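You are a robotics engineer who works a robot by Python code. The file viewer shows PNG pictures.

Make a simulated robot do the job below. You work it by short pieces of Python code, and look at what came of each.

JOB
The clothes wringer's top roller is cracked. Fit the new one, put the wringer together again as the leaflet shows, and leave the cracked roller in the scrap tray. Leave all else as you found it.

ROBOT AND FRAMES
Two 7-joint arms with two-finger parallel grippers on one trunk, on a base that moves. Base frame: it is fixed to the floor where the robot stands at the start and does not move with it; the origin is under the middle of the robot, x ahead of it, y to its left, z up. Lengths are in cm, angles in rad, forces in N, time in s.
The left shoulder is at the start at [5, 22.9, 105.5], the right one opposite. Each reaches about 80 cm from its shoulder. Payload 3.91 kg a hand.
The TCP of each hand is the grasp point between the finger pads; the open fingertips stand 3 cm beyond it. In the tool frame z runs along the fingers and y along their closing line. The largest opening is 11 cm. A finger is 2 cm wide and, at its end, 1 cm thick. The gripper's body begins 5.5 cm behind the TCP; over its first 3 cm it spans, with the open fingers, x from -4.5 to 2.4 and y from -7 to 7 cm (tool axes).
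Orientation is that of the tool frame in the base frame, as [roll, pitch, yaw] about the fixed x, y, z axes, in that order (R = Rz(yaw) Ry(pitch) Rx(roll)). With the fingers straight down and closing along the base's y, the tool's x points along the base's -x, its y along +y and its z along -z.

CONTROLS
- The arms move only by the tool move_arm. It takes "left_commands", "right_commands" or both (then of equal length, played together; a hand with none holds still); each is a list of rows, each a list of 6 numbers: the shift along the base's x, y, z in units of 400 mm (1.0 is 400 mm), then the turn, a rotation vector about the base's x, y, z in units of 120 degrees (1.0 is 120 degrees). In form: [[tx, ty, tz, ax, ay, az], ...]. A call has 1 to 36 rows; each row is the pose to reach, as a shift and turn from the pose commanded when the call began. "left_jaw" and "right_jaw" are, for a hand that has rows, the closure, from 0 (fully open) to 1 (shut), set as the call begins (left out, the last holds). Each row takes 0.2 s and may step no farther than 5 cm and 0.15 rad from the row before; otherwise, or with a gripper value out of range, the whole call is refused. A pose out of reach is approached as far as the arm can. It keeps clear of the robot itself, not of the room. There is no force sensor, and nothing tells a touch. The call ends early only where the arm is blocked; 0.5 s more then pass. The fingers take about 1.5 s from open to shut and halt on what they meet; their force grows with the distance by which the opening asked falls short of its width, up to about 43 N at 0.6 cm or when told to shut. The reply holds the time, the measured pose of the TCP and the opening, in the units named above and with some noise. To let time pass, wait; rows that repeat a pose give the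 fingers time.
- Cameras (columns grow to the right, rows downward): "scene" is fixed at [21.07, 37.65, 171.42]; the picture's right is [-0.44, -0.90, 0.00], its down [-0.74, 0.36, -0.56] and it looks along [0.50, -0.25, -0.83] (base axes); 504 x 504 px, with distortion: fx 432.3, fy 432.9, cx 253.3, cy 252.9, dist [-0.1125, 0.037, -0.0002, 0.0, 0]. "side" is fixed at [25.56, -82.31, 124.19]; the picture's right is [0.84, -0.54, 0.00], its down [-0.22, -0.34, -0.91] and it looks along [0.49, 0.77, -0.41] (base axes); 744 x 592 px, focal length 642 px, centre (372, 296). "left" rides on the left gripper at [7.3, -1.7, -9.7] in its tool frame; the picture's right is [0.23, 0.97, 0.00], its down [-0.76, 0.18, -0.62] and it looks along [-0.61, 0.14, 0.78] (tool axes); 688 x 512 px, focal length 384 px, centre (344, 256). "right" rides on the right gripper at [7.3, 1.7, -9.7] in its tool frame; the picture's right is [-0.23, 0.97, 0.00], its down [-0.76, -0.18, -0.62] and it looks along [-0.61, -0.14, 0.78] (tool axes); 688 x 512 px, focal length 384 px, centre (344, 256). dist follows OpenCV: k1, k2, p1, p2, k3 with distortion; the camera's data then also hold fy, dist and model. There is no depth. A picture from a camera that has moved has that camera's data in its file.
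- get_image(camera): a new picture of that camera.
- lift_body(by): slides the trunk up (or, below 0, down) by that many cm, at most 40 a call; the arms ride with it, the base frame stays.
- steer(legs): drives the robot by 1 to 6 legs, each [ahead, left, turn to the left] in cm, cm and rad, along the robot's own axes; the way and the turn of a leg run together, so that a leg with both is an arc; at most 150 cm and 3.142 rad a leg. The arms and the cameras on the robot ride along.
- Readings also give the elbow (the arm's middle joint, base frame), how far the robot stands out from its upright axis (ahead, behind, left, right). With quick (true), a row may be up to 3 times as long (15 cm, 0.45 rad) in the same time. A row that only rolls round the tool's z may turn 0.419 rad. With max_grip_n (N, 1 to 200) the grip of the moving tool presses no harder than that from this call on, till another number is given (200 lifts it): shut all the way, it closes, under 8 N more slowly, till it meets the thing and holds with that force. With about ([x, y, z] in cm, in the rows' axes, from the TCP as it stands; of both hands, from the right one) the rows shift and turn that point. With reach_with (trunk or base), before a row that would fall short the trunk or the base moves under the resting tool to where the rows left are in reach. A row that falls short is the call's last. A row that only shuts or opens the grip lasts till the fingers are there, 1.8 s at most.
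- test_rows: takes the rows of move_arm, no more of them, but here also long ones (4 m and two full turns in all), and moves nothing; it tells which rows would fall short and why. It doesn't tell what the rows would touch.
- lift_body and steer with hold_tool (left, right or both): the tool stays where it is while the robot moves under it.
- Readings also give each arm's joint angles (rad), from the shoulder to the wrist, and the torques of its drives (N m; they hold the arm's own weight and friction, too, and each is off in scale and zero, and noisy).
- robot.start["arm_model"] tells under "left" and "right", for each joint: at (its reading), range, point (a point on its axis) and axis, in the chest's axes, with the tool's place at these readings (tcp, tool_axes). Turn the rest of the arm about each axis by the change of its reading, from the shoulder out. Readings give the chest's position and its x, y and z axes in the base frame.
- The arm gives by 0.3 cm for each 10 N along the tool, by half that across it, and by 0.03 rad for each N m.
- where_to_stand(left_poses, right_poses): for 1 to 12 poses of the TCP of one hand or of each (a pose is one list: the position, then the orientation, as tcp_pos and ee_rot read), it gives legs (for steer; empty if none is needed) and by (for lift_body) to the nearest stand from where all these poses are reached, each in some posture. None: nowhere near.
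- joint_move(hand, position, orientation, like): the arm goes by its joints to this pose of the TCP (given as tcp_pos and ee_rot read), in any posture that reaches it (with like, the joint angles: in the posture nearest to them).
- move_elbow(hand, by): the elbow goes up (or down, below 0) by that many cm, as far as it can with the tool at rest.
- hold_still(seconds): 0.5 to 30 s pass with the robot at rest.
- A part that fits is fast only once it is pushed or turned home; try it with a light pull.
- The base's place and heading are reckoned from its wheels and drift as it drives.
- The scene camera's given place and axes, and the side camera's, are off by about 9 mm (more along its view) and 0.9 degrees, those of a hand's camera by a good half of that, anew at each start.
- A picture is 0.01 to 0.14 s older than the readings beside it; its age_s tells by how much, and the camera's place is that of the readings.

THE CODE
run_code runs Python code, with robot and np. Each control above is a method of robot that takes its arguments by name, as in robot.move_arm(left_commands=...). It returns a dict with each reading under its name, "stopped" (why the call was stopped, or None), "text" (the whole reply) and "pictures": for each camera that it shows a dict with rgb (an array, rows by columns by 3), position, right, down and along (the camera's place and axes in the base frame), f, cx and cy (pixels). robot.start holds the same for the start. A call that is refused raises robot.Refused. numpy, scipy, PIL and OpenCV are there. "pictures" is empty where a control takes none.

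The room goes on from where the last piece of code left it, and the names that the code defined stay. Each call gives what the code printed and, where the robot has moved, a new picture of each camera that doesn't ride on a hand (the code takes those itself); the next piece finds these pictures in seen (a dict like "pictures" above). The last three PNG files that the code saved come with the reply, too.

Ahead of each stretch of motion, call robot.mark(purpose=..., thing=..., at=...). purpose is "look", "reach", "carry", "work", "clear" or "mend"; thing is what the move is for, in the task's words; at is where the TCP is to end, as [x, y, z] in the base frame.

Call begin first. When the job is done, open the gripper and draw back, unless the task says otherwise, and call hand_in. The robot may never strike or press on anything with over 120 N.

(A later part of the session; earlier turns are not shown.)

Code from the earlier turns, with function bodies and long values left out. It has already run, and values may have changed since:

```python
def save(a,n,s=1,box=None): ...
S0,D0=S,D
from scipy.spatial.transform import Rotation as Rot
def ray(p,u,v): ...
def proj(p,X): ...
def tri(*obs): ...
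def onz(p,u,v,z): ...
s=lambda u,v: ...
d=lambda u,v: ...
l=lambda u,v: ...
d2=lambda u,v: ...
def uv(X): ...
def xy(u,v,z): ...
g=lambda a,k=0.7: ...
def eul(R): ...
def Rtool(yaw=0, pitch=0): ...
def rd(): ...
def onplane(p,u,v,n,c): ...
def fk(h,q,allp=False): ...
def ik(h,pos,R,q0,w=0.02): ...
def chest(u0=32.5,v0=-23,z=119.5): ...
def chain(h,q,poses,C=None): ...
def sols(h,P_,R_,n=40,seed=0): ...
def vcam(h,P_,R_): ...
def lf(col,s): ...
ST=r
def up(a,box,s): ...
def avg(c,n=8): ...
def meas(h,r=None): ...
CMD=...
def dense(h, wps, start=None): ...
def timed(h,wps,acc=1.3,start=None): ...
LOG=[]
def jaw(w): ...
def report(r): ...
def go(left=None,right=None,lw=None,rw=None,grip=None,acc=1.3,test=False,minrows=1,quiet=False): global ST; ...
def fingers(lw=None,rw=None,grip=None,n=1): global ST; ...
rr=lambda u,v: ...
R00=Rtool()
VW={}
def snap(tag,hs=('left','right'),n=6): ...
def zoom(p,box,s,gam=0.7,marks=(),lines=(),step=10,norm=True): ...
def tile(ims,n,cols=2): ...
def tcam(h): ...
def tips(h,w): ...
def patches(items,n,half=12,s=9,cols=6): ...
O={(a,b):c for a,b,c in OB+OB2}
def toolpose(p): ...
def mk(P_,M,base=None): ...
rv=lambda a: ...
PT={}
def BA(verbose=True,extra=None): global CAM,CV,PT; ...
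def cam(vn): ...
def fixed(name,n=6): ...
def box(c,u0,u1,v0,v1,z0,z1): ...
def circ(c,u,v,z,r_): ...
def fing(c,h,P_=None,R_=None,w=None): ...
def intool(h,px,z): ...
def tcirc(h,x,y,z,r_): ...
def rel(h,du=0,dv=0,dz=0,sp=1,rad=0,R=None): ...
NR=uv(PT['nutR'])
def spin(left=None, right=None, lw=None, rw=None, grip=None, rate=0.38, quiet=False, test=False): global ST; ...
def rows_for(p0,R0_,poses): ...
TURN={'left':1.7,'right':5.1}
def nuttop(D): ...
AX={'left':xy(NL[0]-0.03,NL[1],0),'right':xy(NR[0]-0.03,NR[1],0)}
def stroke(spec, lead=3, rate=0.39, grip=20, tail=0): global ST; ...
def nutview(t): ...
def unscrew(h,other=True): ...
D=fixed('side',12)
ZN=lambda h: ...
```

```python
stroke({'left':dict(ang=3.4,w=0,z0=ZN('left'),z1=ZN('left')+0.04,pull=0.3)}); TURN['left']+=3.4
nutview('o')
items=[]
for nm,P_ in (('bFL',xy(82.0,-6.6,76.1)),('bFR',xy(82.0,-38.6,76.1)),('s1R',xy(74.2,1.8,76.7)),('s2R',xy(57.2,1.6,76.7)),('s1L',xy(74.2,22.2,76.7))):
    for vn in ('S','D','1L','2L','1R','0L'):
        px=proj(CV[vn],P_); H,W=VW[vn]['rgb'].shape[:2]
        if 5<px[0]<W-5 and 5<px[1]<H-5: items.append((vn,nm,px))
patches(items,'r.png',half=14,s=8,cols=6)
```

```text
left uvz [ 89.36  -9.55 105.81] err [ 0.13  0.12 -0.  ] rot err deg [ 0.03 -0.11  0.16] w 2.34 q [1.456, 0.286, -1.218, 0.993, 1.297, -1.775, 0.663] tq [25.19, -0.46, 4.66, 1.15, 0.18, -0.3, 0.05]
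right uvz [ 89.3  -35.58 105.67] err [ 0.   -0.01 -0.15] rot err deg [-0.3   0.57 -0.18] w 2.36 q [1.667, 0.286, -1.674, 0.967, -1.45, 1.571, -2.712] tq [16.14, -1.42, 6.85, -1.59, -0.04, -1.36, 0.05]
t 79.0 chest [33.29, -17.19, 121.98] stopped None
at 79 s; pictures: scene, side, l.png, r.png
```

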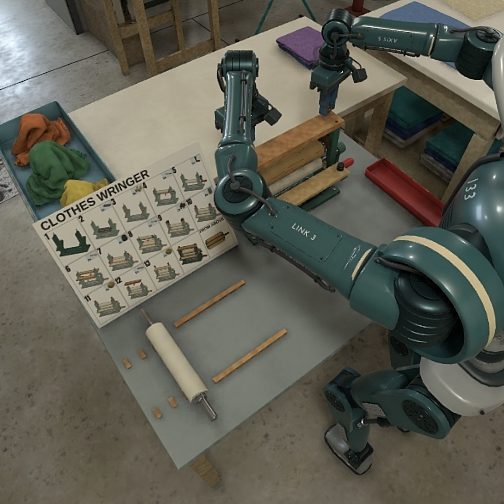

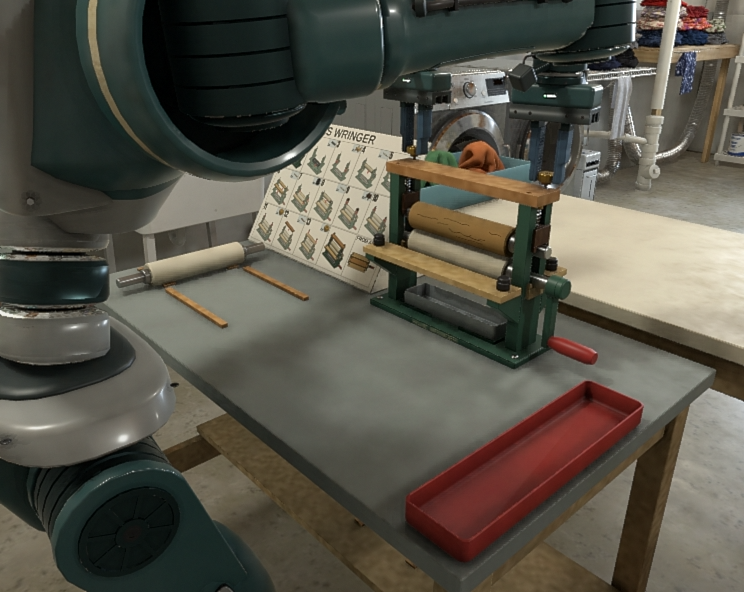

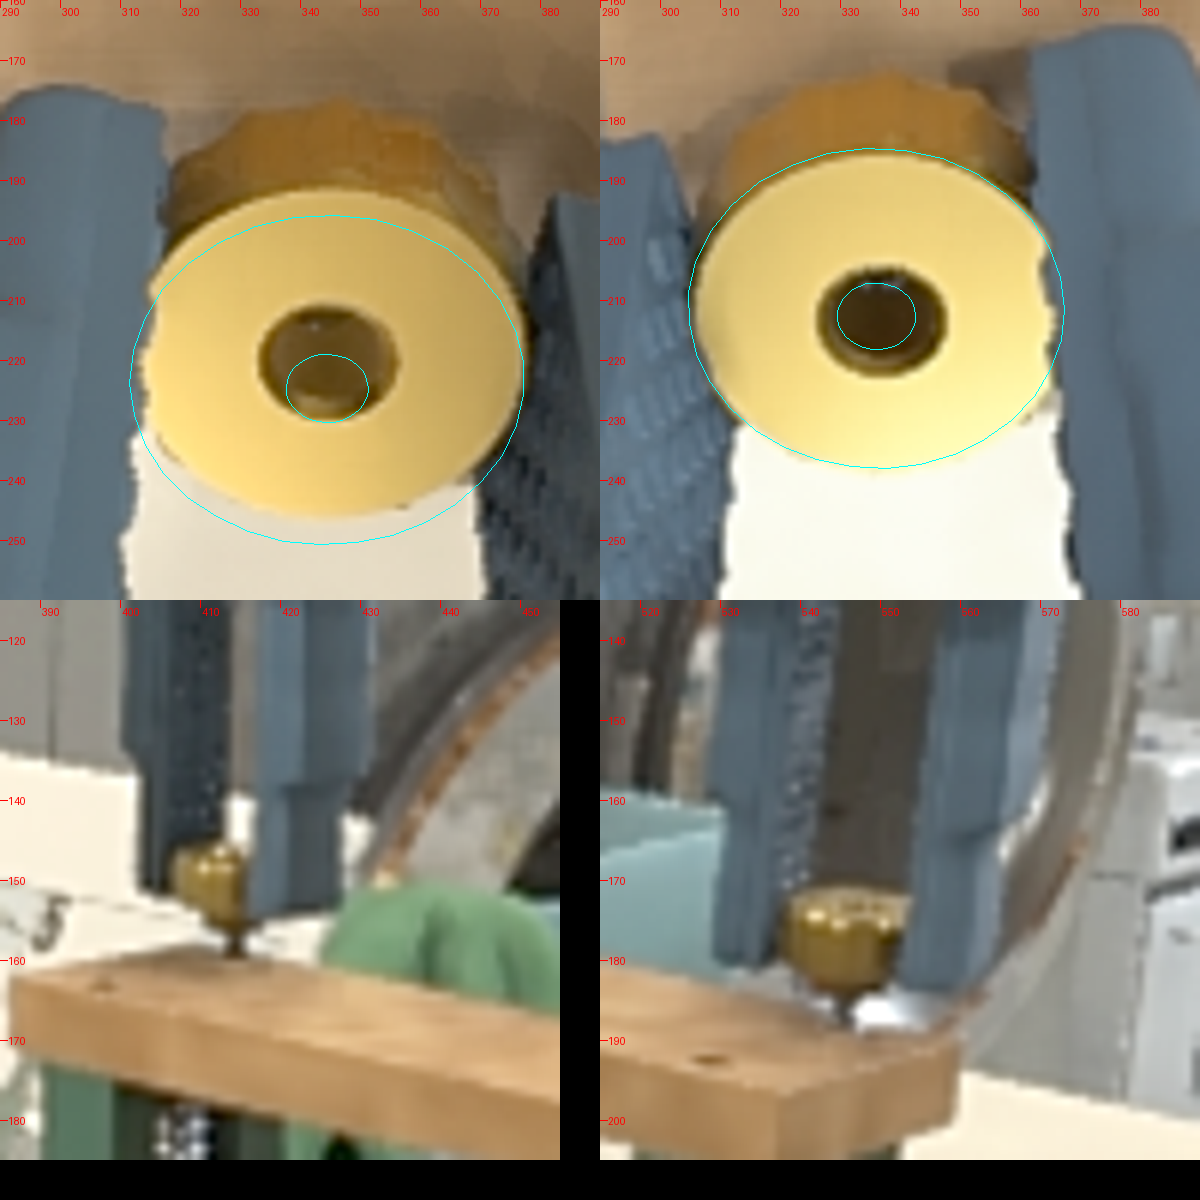

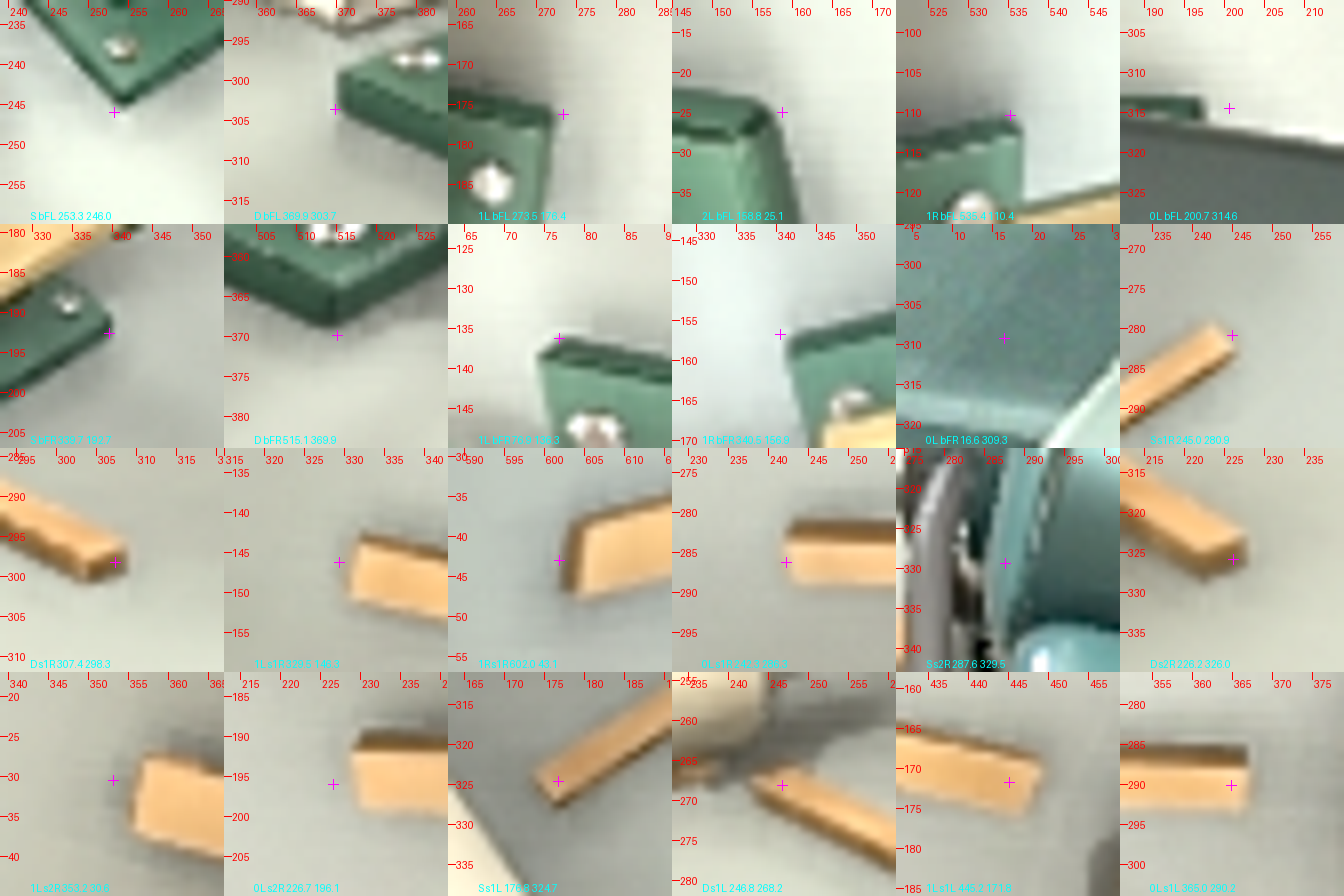

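```python
O.update({('S','bFL'):(254.4,245.2),('D','bFL'):(370.2,304.2),('1L','bFL'):(272.2,175.2),('2L','bFL'):(157,23.3),('1R','bFL'):(535.8,110.6),
('S','bFR'):(339.6,192.5),('D','bFR'):(514.8,369.0),('1L','bFR'):(77,135.8),('1R','bFR'):(341.8,157),
('D','s1Rb'):(304.3,300.7),('1L','s1Rb'):(331.8,142.5),('1R','s1Rb'):(602.6,38.5),('0L','s1Rb'):(242.8,280.8),('S','s1Rb'):(245.7,283.3),
('D','s2Rb'):(222.5,328.3),('1L','s2Rb'):(357,26.5),('0L','s2Rb'):(230,189.3),('eR','nutR'):(335,211.3),('gL','nutL'):(343,223.4)})
BA()
NUTOFF={h:(CMD[h][0].copy(),CMD[h][1].copy()) for h in CMD}
for h in CMD: print(uv(CMD[h][0]),np.degrees(Rot.from_matrix(CMD[h][1]@R00.T).as_rotvec()))
```

```text
mount [ 0.264 -0.215 -0.21  -0.006  0.004 -0.005  0.365  0.398 -0.972 -0.006 -0.006  0.009] 
stage [-0.219  0.056 -0.     0.001 -0.165  0.002] tip [ 0.97   3.052  0.062  2.33  -6.29   2.532  4.607]
tips [-0.12  0.1  -0.5  -0.07  0.39  0.13 -0.31  0.45  0.36  0.06  0.17 -0.5  -0.1   0.17 -0.43  0.1   0.09 -0.33 -0.03  0.27  0.28 -1.34  0.37  0.04  0.76  0.21
 -0.48  0.15]
scr [-0.    0.06  0.01 -0.55 -0.12 -0.2  -0.2   0.4  -0.29 -0.11 -0.23 -0.6   0.06  0.67 -0.02  0.32]
0L [-0.    0.    0.02] [-0.01 -0.01 -0.  ]
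1L [-0.01 -0.02 -0.01] [-0.01  0.05 -0.01]
1R [0.01 0.02 0.01] [-0.05 -0.04 -0.01]
2L [0.04 0.05 0.02] [ 0.01 -0.04  0.06]
2R [ 0.01 -0.   -0.03] [ 0.06  0.01 -0.01]
D [-0.38 -0.02 -0.49] [ 0.33 -0.66  0.41]
S [-0.34 -0.89  0.65] [ 0.75 -0.49 -0.14]
aL [-0.    0.01  0.  ] [-0.03  0.02  0.  ]
aR [ 0.02 -0.05  0.  ] [-0.03 -0.02 -0.02]
bL [-0.06  0.01 -0.03] [0. 0. 0.]
bR [-0.   -0.01  0.  ] [-0. -0. -0.]
eR [-0.02  0.02  0.01] [ 0.  0. -0.]
gL [ 0.01 -0.04 -0.  ] [-0. -0.  0.]
bFL [81.92 -6.71 76.02]
bFR [ 82.03 -38.53  76.04]
barBR [ 90.13 -37.53 101.58]
barFL [ 84.52  -7.69 101.58]
barFR [ 84.55 -37.58 101.52]
holeL [ 85.29  -9.67 101.58]
holeR [ 85.34 -35.59 101.62]
lfBL [84.63 38.25 76.61]
lfBR [84.86 -3.61 76.41]
nutL [ 89.25  -9.67 103.21]
nutR [ 89.32 -35.56 103.21]
s1Rb [73.7   2.05 76.14]
s2Rb [56.68  2.06 76.09]
screwBL [91.5  -7.81 77.13]
screwFL [83.35 -7.78 77.23]
screwFR [ 83.37 -37.46  77.22]
tblBR [104.87 -58.55  75.75]
tblFL [46.29 38.92 75.95]
[ 89.23  -9.68 105.81] [ 0. -0.  0.]
[ 89.3  -35.57 105.82] [-0.   -0.   14.32]
at 79 s; pictures: none, as the robot has not moved
```

```python
TZ=76.05
NP={'left':xy(61,-7,79.6),'right':xy(61,-38,79.47)}
W={}
for h in CMD:
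    u,v,z=uv(CMD[h][0]); u2,v2,z2=uv(NP[h])
    W[h]=[(xy(u,v,108.6),CMD[h][1],1.2,1.2),(xy(75,(v+v2)/2,107),R00,4,7),(xy(u2,v2,88),R00,4,4),(xy(u2,v2,z2+1.2),R00,3),(NP[h],R00,0.7)]
go(W['left'],W['right'],test=True)
robot.mark(purpose="carry",thing="brass nuts",at=NP['left'].tolist())
go(W['left'],W['right'])
snap('p')
D=fixed('side')
tile([zoom(VW['p'+h[0].upper()],(270,130,420,280),4,lines=tcirc(h,0,0,1.8,1.2)+tcirc(h,0,0,1.8,0.25)) for h in ('left','right')],'l.png')
zoom(D,(380,130,590,300),5).save('d.png')
```

```text
17 rows every row is in reach
17 rows
left uvz [61.   -6.98 79.66] err [0.   0.02 0.06] rot err deg [ 0.09 -0.06 -0.01] w 2.34 q [0.874, 0.794, -1.602, 2.025, 0.885, -1.333, 1.326] tq [12.8, 1.39, 4.15, 3.36, -0.03, 0.08, 0.01]
right uvz [ 61.27 -38.03  79.45] err [ 0.27 -0.03 -0.02] rot err deg [-0.09  0.   -0.18] w 2.36 q [1.237, 0.689, -2.033, 2.002, -2.142, 1.11, -1.627] tq [9.8, 1.13, 5.47, 1.97, -0.09, -0.11, 0.06]
t 82.7 chest [33.34, -17.19, 121.79] stopped None
at 83 s; pictures: scene, side, l.png, d.png
```

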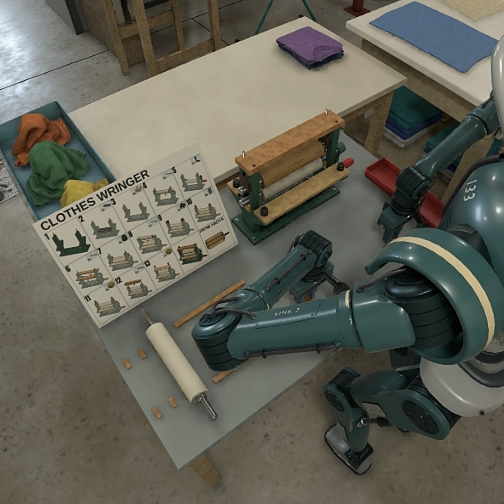

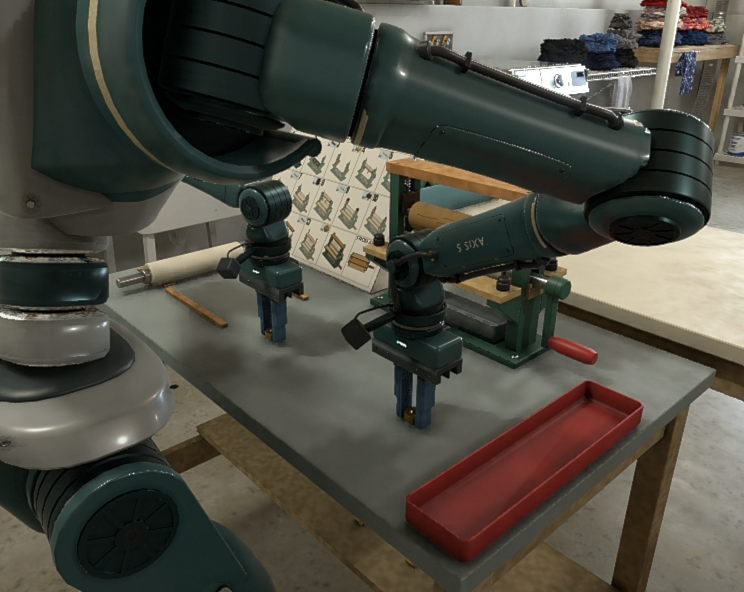

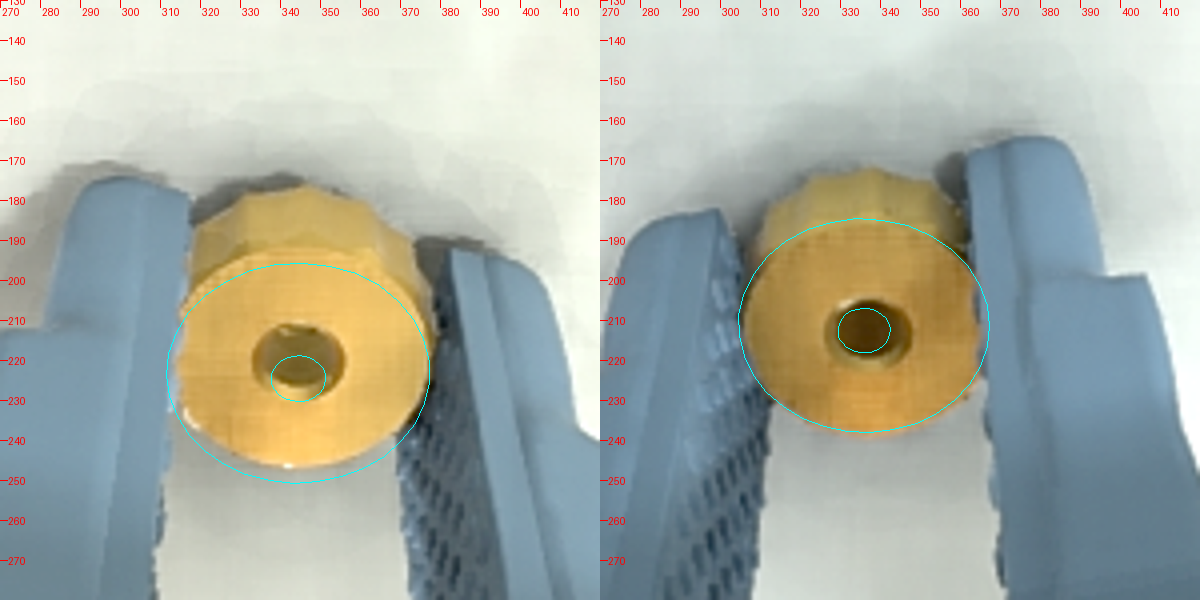

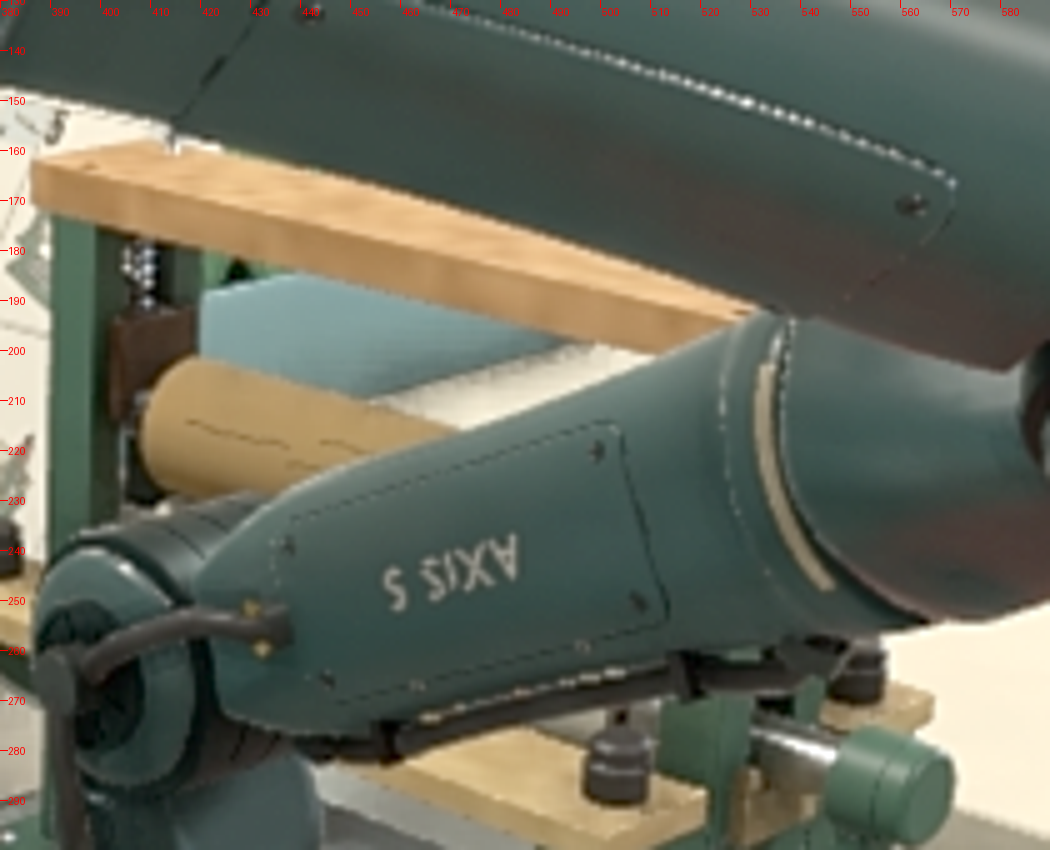

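```python
robot.mark(purpose="clear",thing="brass nuts",at=NP['left'].tolist())
fingers(4.0,4.0)
snap('q')
tile([zoom(VW['q'+h[0].upper()],(270,130,420,280),4,lines=tcirc(h,0,0,1.8,1.2)+tcirc(h,0,0,1.8,0.25)) for h in ('left','right')],'l.png')
# bar geometry
HL,HR,NL,NR=[uv(PT[k]) for k in ('holeL','holeR','nutL','nutR')]
BC=(HL+HR+NL+NR)/4; print(BC, np.degrees(np.arctan2((HR+NR-HL-NL)[0],-(HR+NR-HL-NL)[1])))
c=CV['D']; zoom(c,(380,140,580,300),6,lines=box(c,84.5,90.1,-37.6,-7.65,100.0,101.6)).save('d.png')
qL=np.array(ST['left_joint angles']);C=(np.array(ST['chest position']),np.array(ST['chest axes']).T)
for yw in (90,-90):
    chain('left',qL,[(xy(70,-15,105),Rtool(yw/2)),(xy(87.3,-22.6,109),Rtool(yw)),(xy(87.3,-22.6,103.2),Rtool(yw)),(xy(87.3,-22.6,109),Rtool(yw)),(xy(66,10,90),Rtool(0)),(xy(66,10,80),Rtool(0))],C)
```

```text
left uvz [61.   -6.98 79.65] err [0.   0.02 0.05] rot err deg [-0.02 -0.06 -0.01] w 4.06 q [0.874, 0.794, -1.602, 2.025, 0.885, -1.333, 1.326] tq [12.47, 1.34, 4.16, 3.39, 0.03, 0.08, 0.03]
right uvz [ 61.27 -38.02  79.44] err [ 0.27 -0.02 -0.03] rot err deg [-0.09  0.   -0.18] w 4.05 q [1.237, 0.689, -2.033, 2.002, -2.142, 1.11, -1.627] tq [8.99, 0.91, 5.66, 1.55, -0.11, -0.07, -0.04]
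t 83.5 chest [33.34, -17.19, 121.79] stopped None
[ 87.3  -22.62 102.4 ] 0.125793044652171
left [ 70. -15. 105.] [ 1.31  0.48 -1.2   1.92  1.43 -1.88  2.16] err 0.00 elbow [ 62.34  12.68 115.14]
left [ 87.3 -22.6 109. ] [ 1.54 -0.03 -1.22  0.82  1.3  -1.81  2.38] err 0.00 elbow [ 65.7   -2.71 121.52]
left [ 87.3 -22.6 103.2] [ 1.44 -0.01 -1.25  0.85  1.26 -1.72  2.39] err 0.00 elbow [ 65.56  -2.19 118.39]
left [ 87.3 -22.6 109. ] [ 1.54 -0.03 -1.22  0.82  1.3  -1.81  2.38] err 0.00 elbow [ 65.7   -2.71 121.52]
left [66. 10. 90.] [ 1.01  1.28 -1.37  2.05  1.27 -1.34  0.78] err 0.00 elbow [ 44.06  29.17 116.41]
left [66. 10. 80.] [ 0.86  1.16 -1.47  1.85  1.12 -1.13  0.78] err 0.00 elbow [ 45.74  27.58 112.57]
left [ 70. -15. 105.] [ 1.42  0.51 -1.33  1.92  1.51 -1.77  0.6 ] err 0.00 elbow [ 62.5   13.52 118.16]
left [ 87.3 -22.6 109. ] [ 1.61 -0.01 -1.38  0.82  1.46 -1.74 -0.75] err 0.00 elbow [ 65.71  -2.22 123.26]
left [ 87.3 -22.6 103.2] [ 1.51  0.01 -1.42  0.85  1.42 -1.65 -0.74] err 0.00 elbow [ 65.74  -1.75 120.22]
left [ 87.3 -22.6 109. ] [ 1.61 -0.01 -1.38  0.82  1.46 -1.74 -0.75] err 0.00 elbow [ 65.71  -2.22 123.26]
left [66. 10. 90.] [ 1.06  1.28 -1.43  2.05  1.28 -1.33  0.79] err 0.00 elbow [ 44.21  29.19 116.79]
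left [66. 10. 80.] [ 0.9   1.16 -1.52  1.85  1.13 -1.11  0.79] err 0.00 elbow [ 46.04  27.6  113.  ]
at 84 s; pictures: scene, side, l.png, d.png
```

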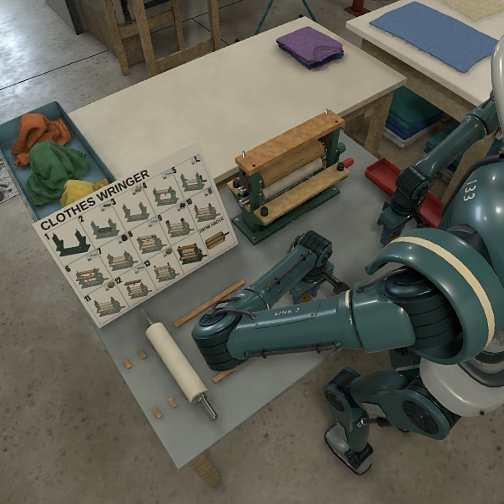

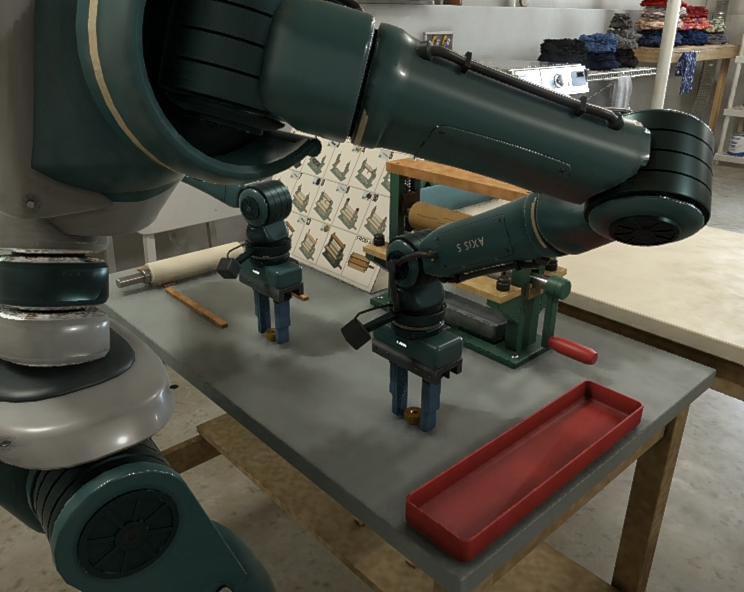

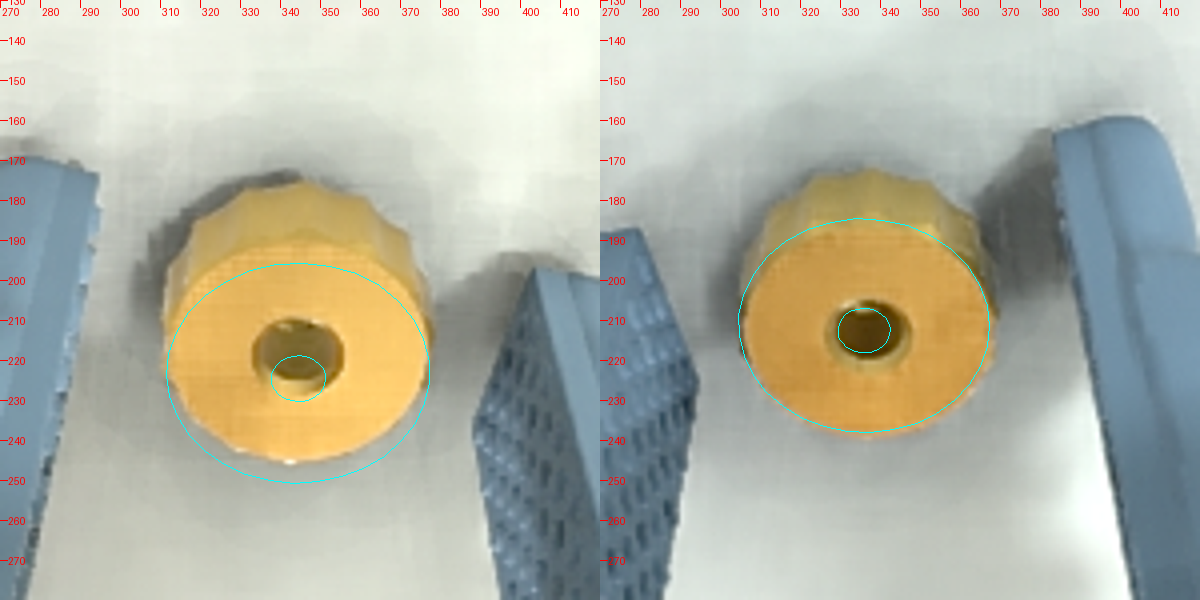

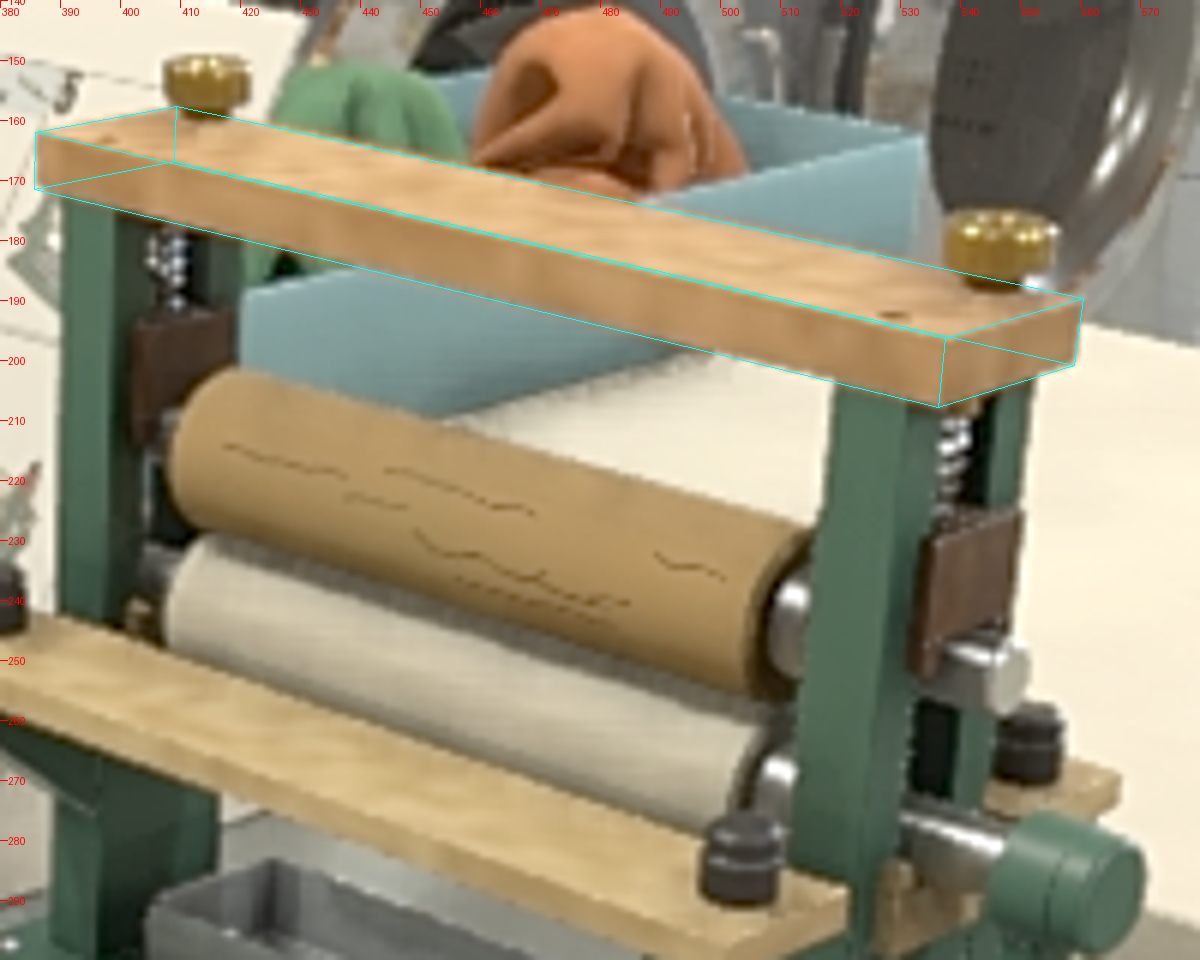

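```python
RB=Rtool(-90+0.1)
BG=xy(BC[0],BC[1],102.95)
wl=[(xy(61,-7,85),R00,2.5,2),(xy(72,-16,107.5),Rtool(-65),4.2,7),(xy(BC[0],BC[1],108),RB,4,2.5),(BG,RB,1.5)]
wr=[(xy(61,-38,85),R00,2.5,2),(xy(70,-40,106),R00,3)]
go(wl,wr,test=True)
robot.mark(purpose="reach",thing="top bar",at=BG.tolist())
go(wl,wr,lw=8.0)
snap('r',('left',))
c=cam('rL'); zoom(c,(0,0,688,400),1.8,lines=box(c,84.5,90.1,-37.6,-7.65,100.0,101.6),step=50).save('l.png')
```

```text
20 rows every row is in reach
20 rows
left uvz [ 87.54 -22.55 102.68] err [ 0.24  0.08 -0.27] rot err deg [0.11 0.09 0.04] w 8.04 q [1.52, 0.0, -1.429, 0.831, 1.438, -1.642, -0.744] tq [23.53, -0.71, 3.89, 0.59, -0.03, 0.04, 0.02]
right uvz [ 70.15 -39.99 105.84] err [ 0.15  0.01 -0.16] rot err deg [-0.09  0.   -0.18] w 4.05 q [1.78, 0.808, -1.702, 2.004, -1.433, 1.531, -1.958] tq [10.09, -0.76, 6.35, -1.12, -0.13, -0.14, 0.04]
t 88.1 chest [33.22, -17.28, 121.36] stopped None
at 88 s; pictures: scene, side, l.png
```

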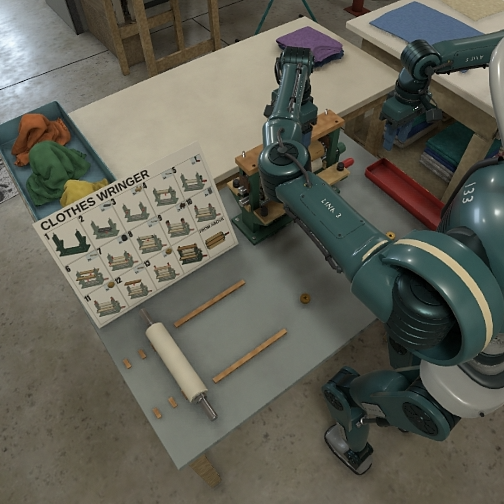

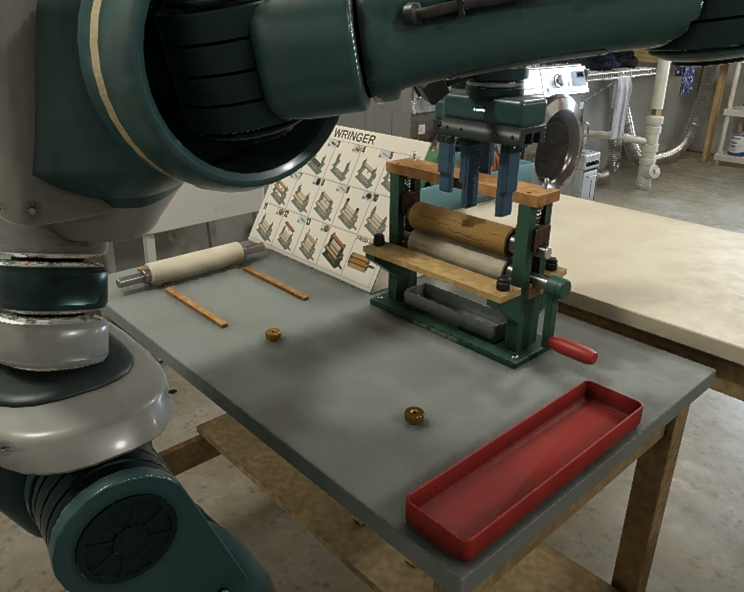

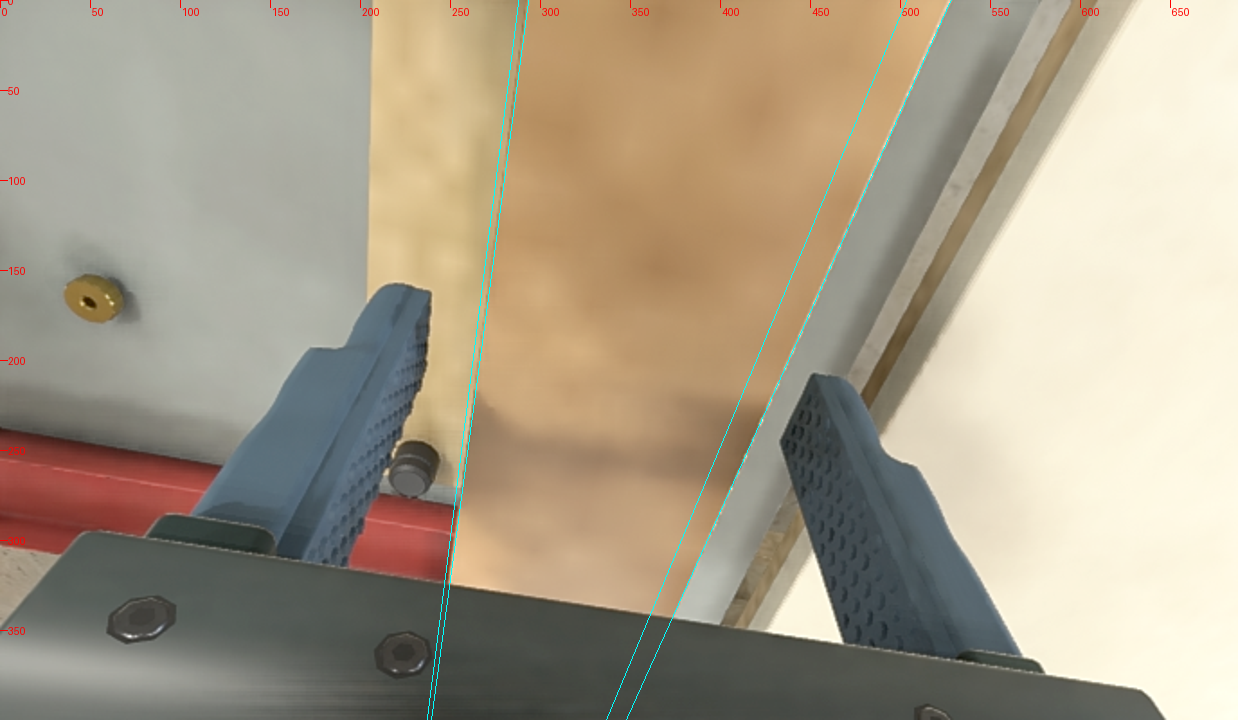

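```python
robot.mark(purpose="carry",thing="top bar",at=xy(65.8,11,79.7).tolist())
fingers(lw=0,grip=30)
snap('s',('left',)); BARG=dict(cmd=CMD['left'],meas=meas('left'))
go([rel('left',dz=5,sp=1.2)])
snap('t',('left',))
D=fixed('side');S=fixed('scene')
zoom(D,(380,120,580,300),6).save('d.png'); zoom(S,(220,90,360,230),7).save('s.png')
```

```text
left uvz [ 87.53 -22.56 102.69] err [ 0.23  0.06 -0.26] rot err deg [ 0.11 -0.03  0.04] w 5.53 q [1.52, 0.0, -1.429, 0.833, 1.436, -1.642, -0.742] tq [23.7, 0.1, 4.04, 0.89, -0.05, 0.07, 0.04]
right uvz [ 70.15 -39.99 105.83] err [ 0.15  0.01 -0.17] rot err deg [-0.09  0.   -0.18] w 4.05 q [1.78, 0.808, -1.702, 2.004, -1.433, 1.531, -1.957] tq [10.24, -0.61, 6.42, -1.86, -0.09, -0.08, 0.02]
t 89.3 chest [33.21, -17.27, 121.36] stopped None
5 rows
left uvz [ 87.37 -22.71 107.85] err [ 0.07 -0.08 -0.1 ] rot err deg [0.11 0.09 0.04] w 5.53 q [1.599, -0.01, -1.381, 0.813, 1.459, -1.73, -0.749] tq [25.69, 0.06, 4.1, 0.6, 0.02, -0.01, 0.01]
right uvz [ 70.16 -39.99 105.82] err [ 0.16  0.01 -0.18] rot err deg [-0.09  0.   -0.18] w 4.05 q [1.78, 0.808, -1.702, 2.004, -1.433, 1.531, -1.957] tq [10.13, -0.94, 7.05, -1.66, -0.11, -0.07, -0.04]
t 90.7 chest [33.23, -17.27, 121.36] stopped None
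at 91 s; pictures: scene, side, d.png, s.png
```

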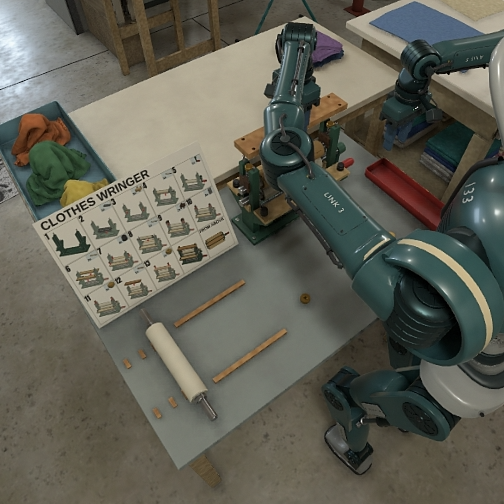

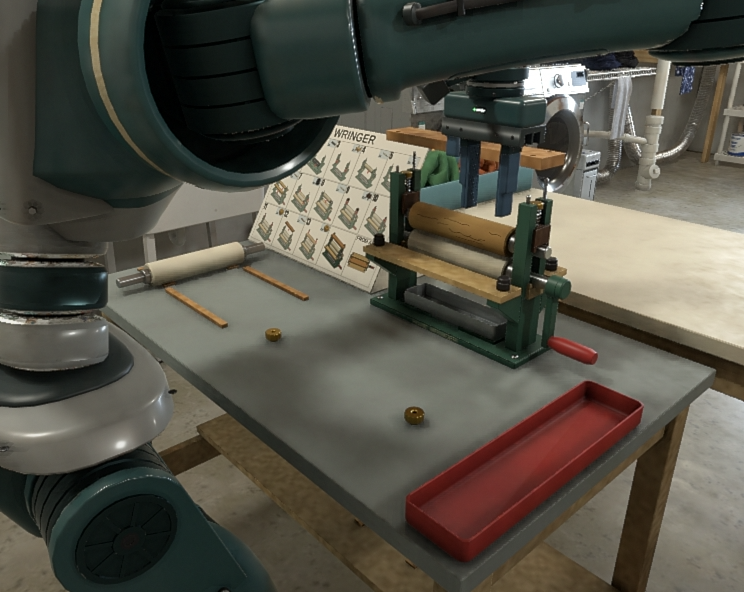

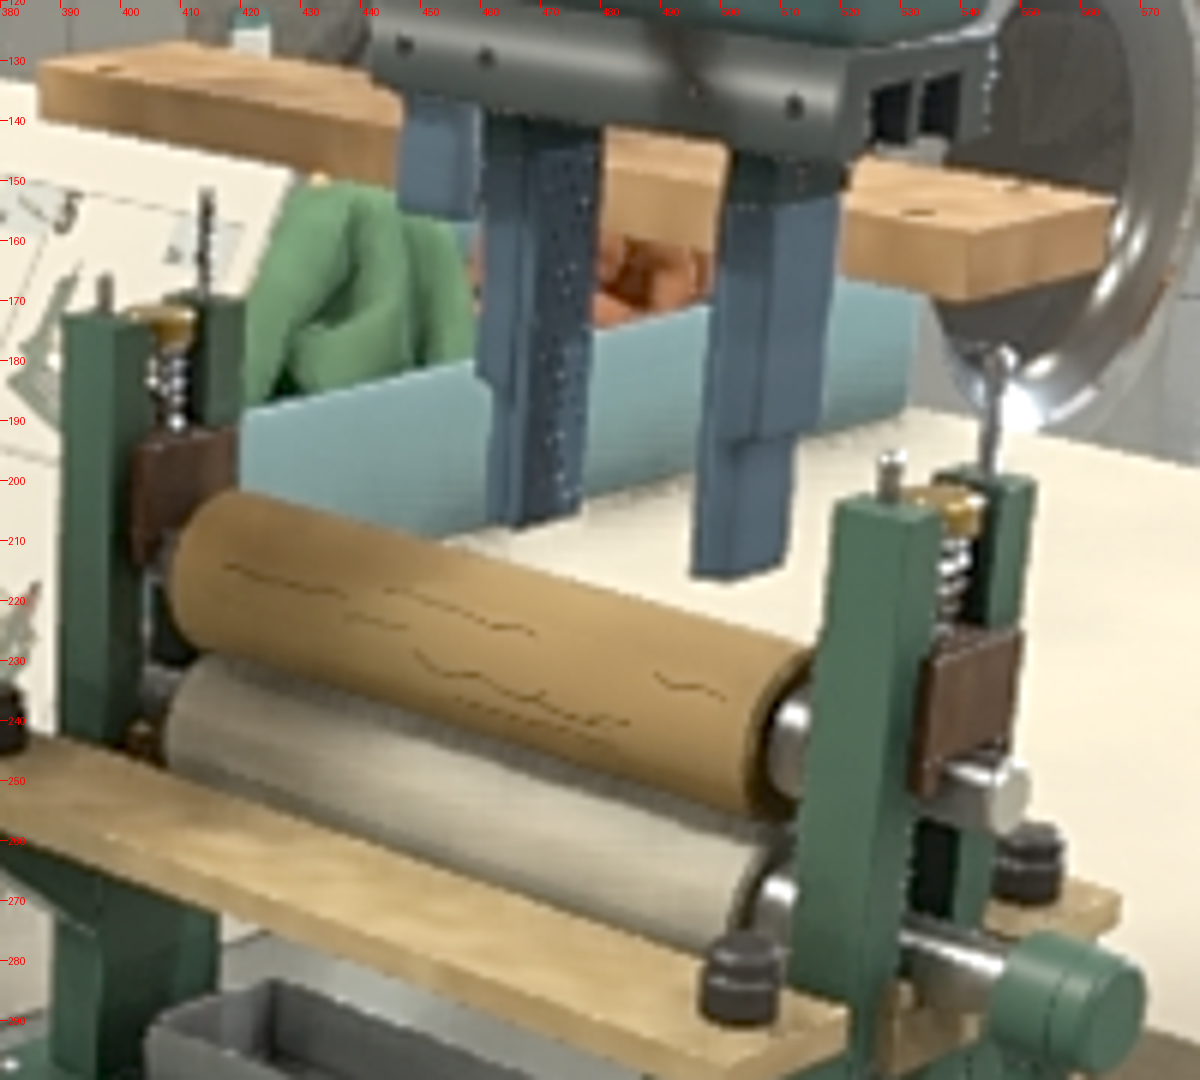

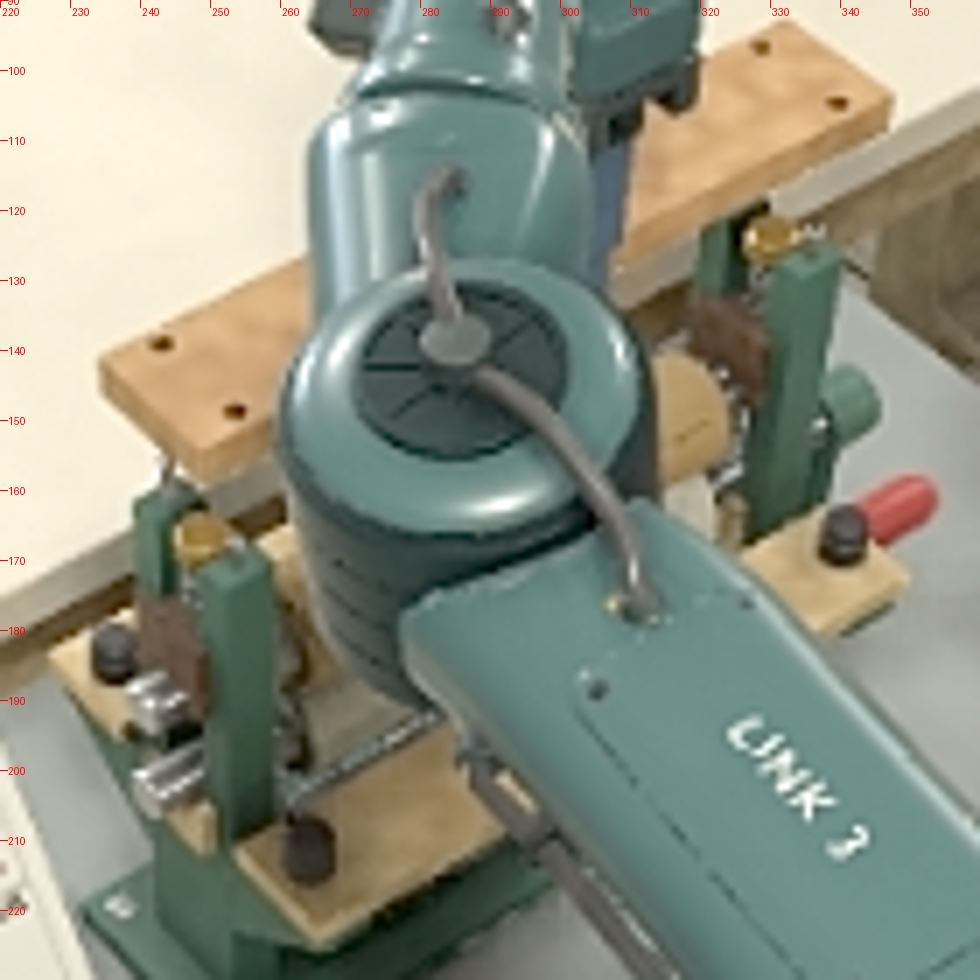

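```python
BARH=dict(D=D,S=S,cmd=CMD['left'])
def plan(W,acc=1.3,delay={},minrows=1):
    T={h:timed(h,w,acc) for h,w in W.items()}
    N=max(max(int(np.ceil(t))+delay.get(h,0) for h,(t,_) in T.items()),minrows)
    return {h:[CMD[h]]*delay.get(h,0)+T[h][1](N-delay.get(h,0)) for h in W},N
def go(left=None,right=None,lw=None,rw=None,grip=None,acc=1.3,test=False,minrows=1,quiet=False,delay={}):
    global ST
    W={h:w for h,w in (('left',left),('right',right)) if w}
    PS,N=plan(W,acc,delay,minrows)
    if test:
        print(N,'rows',robot.test_rows(**{h+'_commands':rows_for(*CMD[h],PS[h][::max(1,-(-N//35))]+PS[h][-1:]) for h in W})['text']); return PS
    for k in range(0,N,36):
        kw={h+'_commands':rows_for(*CMD[h],PS[h][k:k+36]) for h in W}
        if k==0:
            if lw is not None: kw['left_jaw']=jaw(lw)
            if rw is not None: kw['right_jaw']=jaw(rw)
            if grip is not None: kw['max_grip_n']=grip
        r=robot.move_arm(**kw); ST=r
        for h in W: CMD[h]=PS[h][k:k+36][-1]
        LOG.append((r,dict(CMD)))
        if r['stopped'] or 'short' in r['text']:
            print('!!!',r['text']); break
    if not quiet: print(N,'rows'); report(r)
    return r
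BP=xy(65.6,11,79.42)
wl=[(xy(76,-13,108.5),Rtool(-72),3.8,6),(xy(65.6,9,101),Rtool(-10),3.8,6),(xy(65.6,11,85),R00,3.8,2),(BP+[0,0,1.2],R00,2.5),(BP,R00,0.7)]
wr=[(xy(80,-37,110),R00,3,4),(xy(87.3,-35.6,108.5),R00,3)]
PS=go(wl,wr,test=True,delay={'right':7})
for (p,R_),(p2,_) in zip(PS['left'],PS['right']): print(uv(p),'ends',uv(p+R_@[15,0,2.8]),uv(p+R_@[-15,0,2.8]),'right',uv(p2))
```

```text
23 rows every row is in reach
[ 86.79 -22.19 107.98] ends [ 86.55  -7.19 105.18] [ 87.03 -37.18 105.18] right [ 70. -40. 106.]
[ 85.37 -20.98 108.04] ends [ 84.54  -6.   105.24] [ 86.2  -35.96 105.24] right [ 70. -40. 106.]
[ 83.05 -19.   108.16] ends [ 81.26  -4.11 105.36] [ 84.83 -33.89 105.36] right [ 70. -40. 106.]
[ 80.28 -16.64 108.29] ends [ 77.36  -1.93 105.49] [ 83.2  -31.36 105.49] right [ 70. -40. 106.]
[ 77.7  -14.09 108.2 ] ends [ 73.43   0.29 105.4 ] [ 81.97 -28.47 105.4 ] right [ 70. -40. 106.]
[ 75.64 -11.46 107.76] ends [ 69.81   2.37 104.96] [ 81.47 -25.28 104.96] right [ 70. -40. 106.]
[ 74.18  -9.06 107.13] ends [ 66.87   4.04 104.33] [ 81.49 -22.15 104.33] right [ 70. -40. 106.]
[ 73.07  -6.8  106.38] ends [ 64.36   5.42 103.58] [ 81.77 -19.01 103.58] right [ 70.2  -39.94 106.08]
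[ 72.01  -4.55 105.62] ends [ 62.01   6.63 102.82] [ 82.01 -15.74 102.82] right [ 70.71 -39.79 106.29]
[ 70.95  -2.31 104.86] ends [ 59.78   7.7  102.06] [ 82.12 -12.33 102.06] right [ 71.55 -39.54 106.62]
[ 69.89  -0.07 104.09] ends [ 57.69   8.65 101.29] [ 82.09  -8.8  101.29] right [ 72.7  -39.19 107.08]
[ 68.83   2.17 103.33] ends [ 55.74   9.5  100.53] [ 81.92  -5.16 100.53] right [ 74.09 -38.77 107.63]
[ 67.77   4.41 102.55] ends [53.96 10.25 99.75] [81.59 -1.44 99.75] right [ 75.49 -38.35 108.2 ]
[ 66.77   6.6  101.28] ends [52.4  10.89 98.48] [81.14  2.3  98.48] right [ 76.9  -37.93 108.75]
[65.92  8.62 98.82] ends [51.17 11.33 96.02] [80.68  5.91 96.02] right [ 78.35 -37.52 109.18]
[65.6   9.7  95.38] ends [50.7  11.4  92.58] [80.51  8.   92.58] right [ 79.85 -37.14 109.44]
[65.6  10.15 91.77] ends [50.64 11.26 88.97] [80.56  9.05 88.97] right [ 81.37 -36.78 109.51]
[65.6  10.6  88.16] ends [50.61 11.12 85.36] [80.59 10.09 85.36] right [ 82.9  -36.45 109.38]
[65.6  10.95 84.79] ends [50.6  11.02 81.99] [80.6  10.89 81.99] right [ 84.4  -36.16 109.1 ]
[65.6  11.   82.23] ends [50.6  11.   79.43] [80.6  11.   79.43] right [ 85.64 -35.92 108.84]
[65.6  11.   80.65] ends [50.6  11.   77.85] [80.6  11.   77.85] right [ 86.53 -35.75 108.66]
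[65.6  11.   79.93] ends [50.6  11.   77.13] [80.6  11.   77.13] right [ 87.09 -35.64 108.54]
[65.6  11.   79.42] ends [50.6  11.   76.62] [80.6  11.   76.62] right [ 87.3 -35.6 108.5]
at 91 s; pictures: scene, side
```

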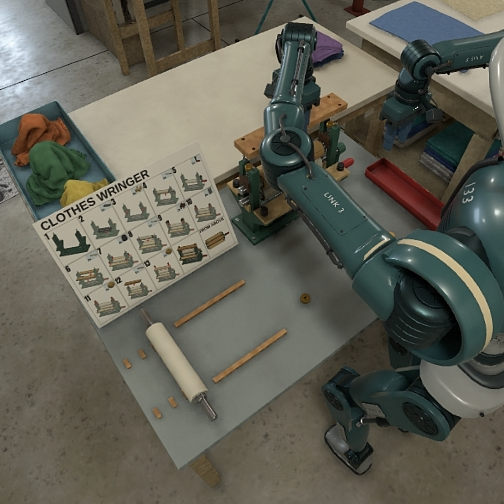

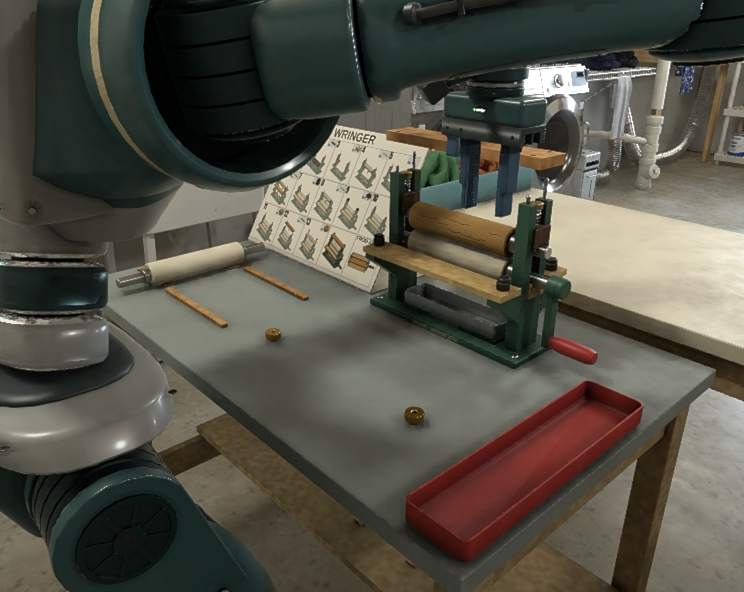

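```python
wl=[(xy(75,-13,109),Rtool(-72),3.8,6),(xy(65.6,9.5,107),Rtool(-10),3.8,7),(xy(65.6,11,85),R00,3.8,2),(BP+[0,0,1.2],R00,2.5),(BP,R00,0.7)]
go(wl,wr,delay={'right':7},rw=4.8)
snap('u')
save(VW['uL']['rgb'],'l.png',1.5); zoom(VW['uR'],(200,0,500,280),4).save('r.png')
```

```text
24 rows
left uvz [65.7  10.85 79.49] err [ 0.1  -0.15  0.07] rot err deg [-0.02  0.17 -0.01] w 5.53 q [0.995, 1.182, -1.642, 1.847, 1.161, -1.068, 0.782] tq [11.58, 3.18, 4.22, 2.11, -0.06, 0.31, 0.01]
right uvz [ 87.28 -35.74 108.54] err [-0.02 -0.14  0.04] rot err deg [-0.09  0.   -0.18] w 4.84 q [1.733, 0.349, -1.656, 1.101, -1.422, 1.614, -2.391] tq [14.26, -0.56, 6.12, -1.3, -0.17, -0.09, -0.04]
t 95.9 chest [33.19, -17.28, 121.34] stopped None
at 96 s; pictures: scene, side, l.png, r.png
```

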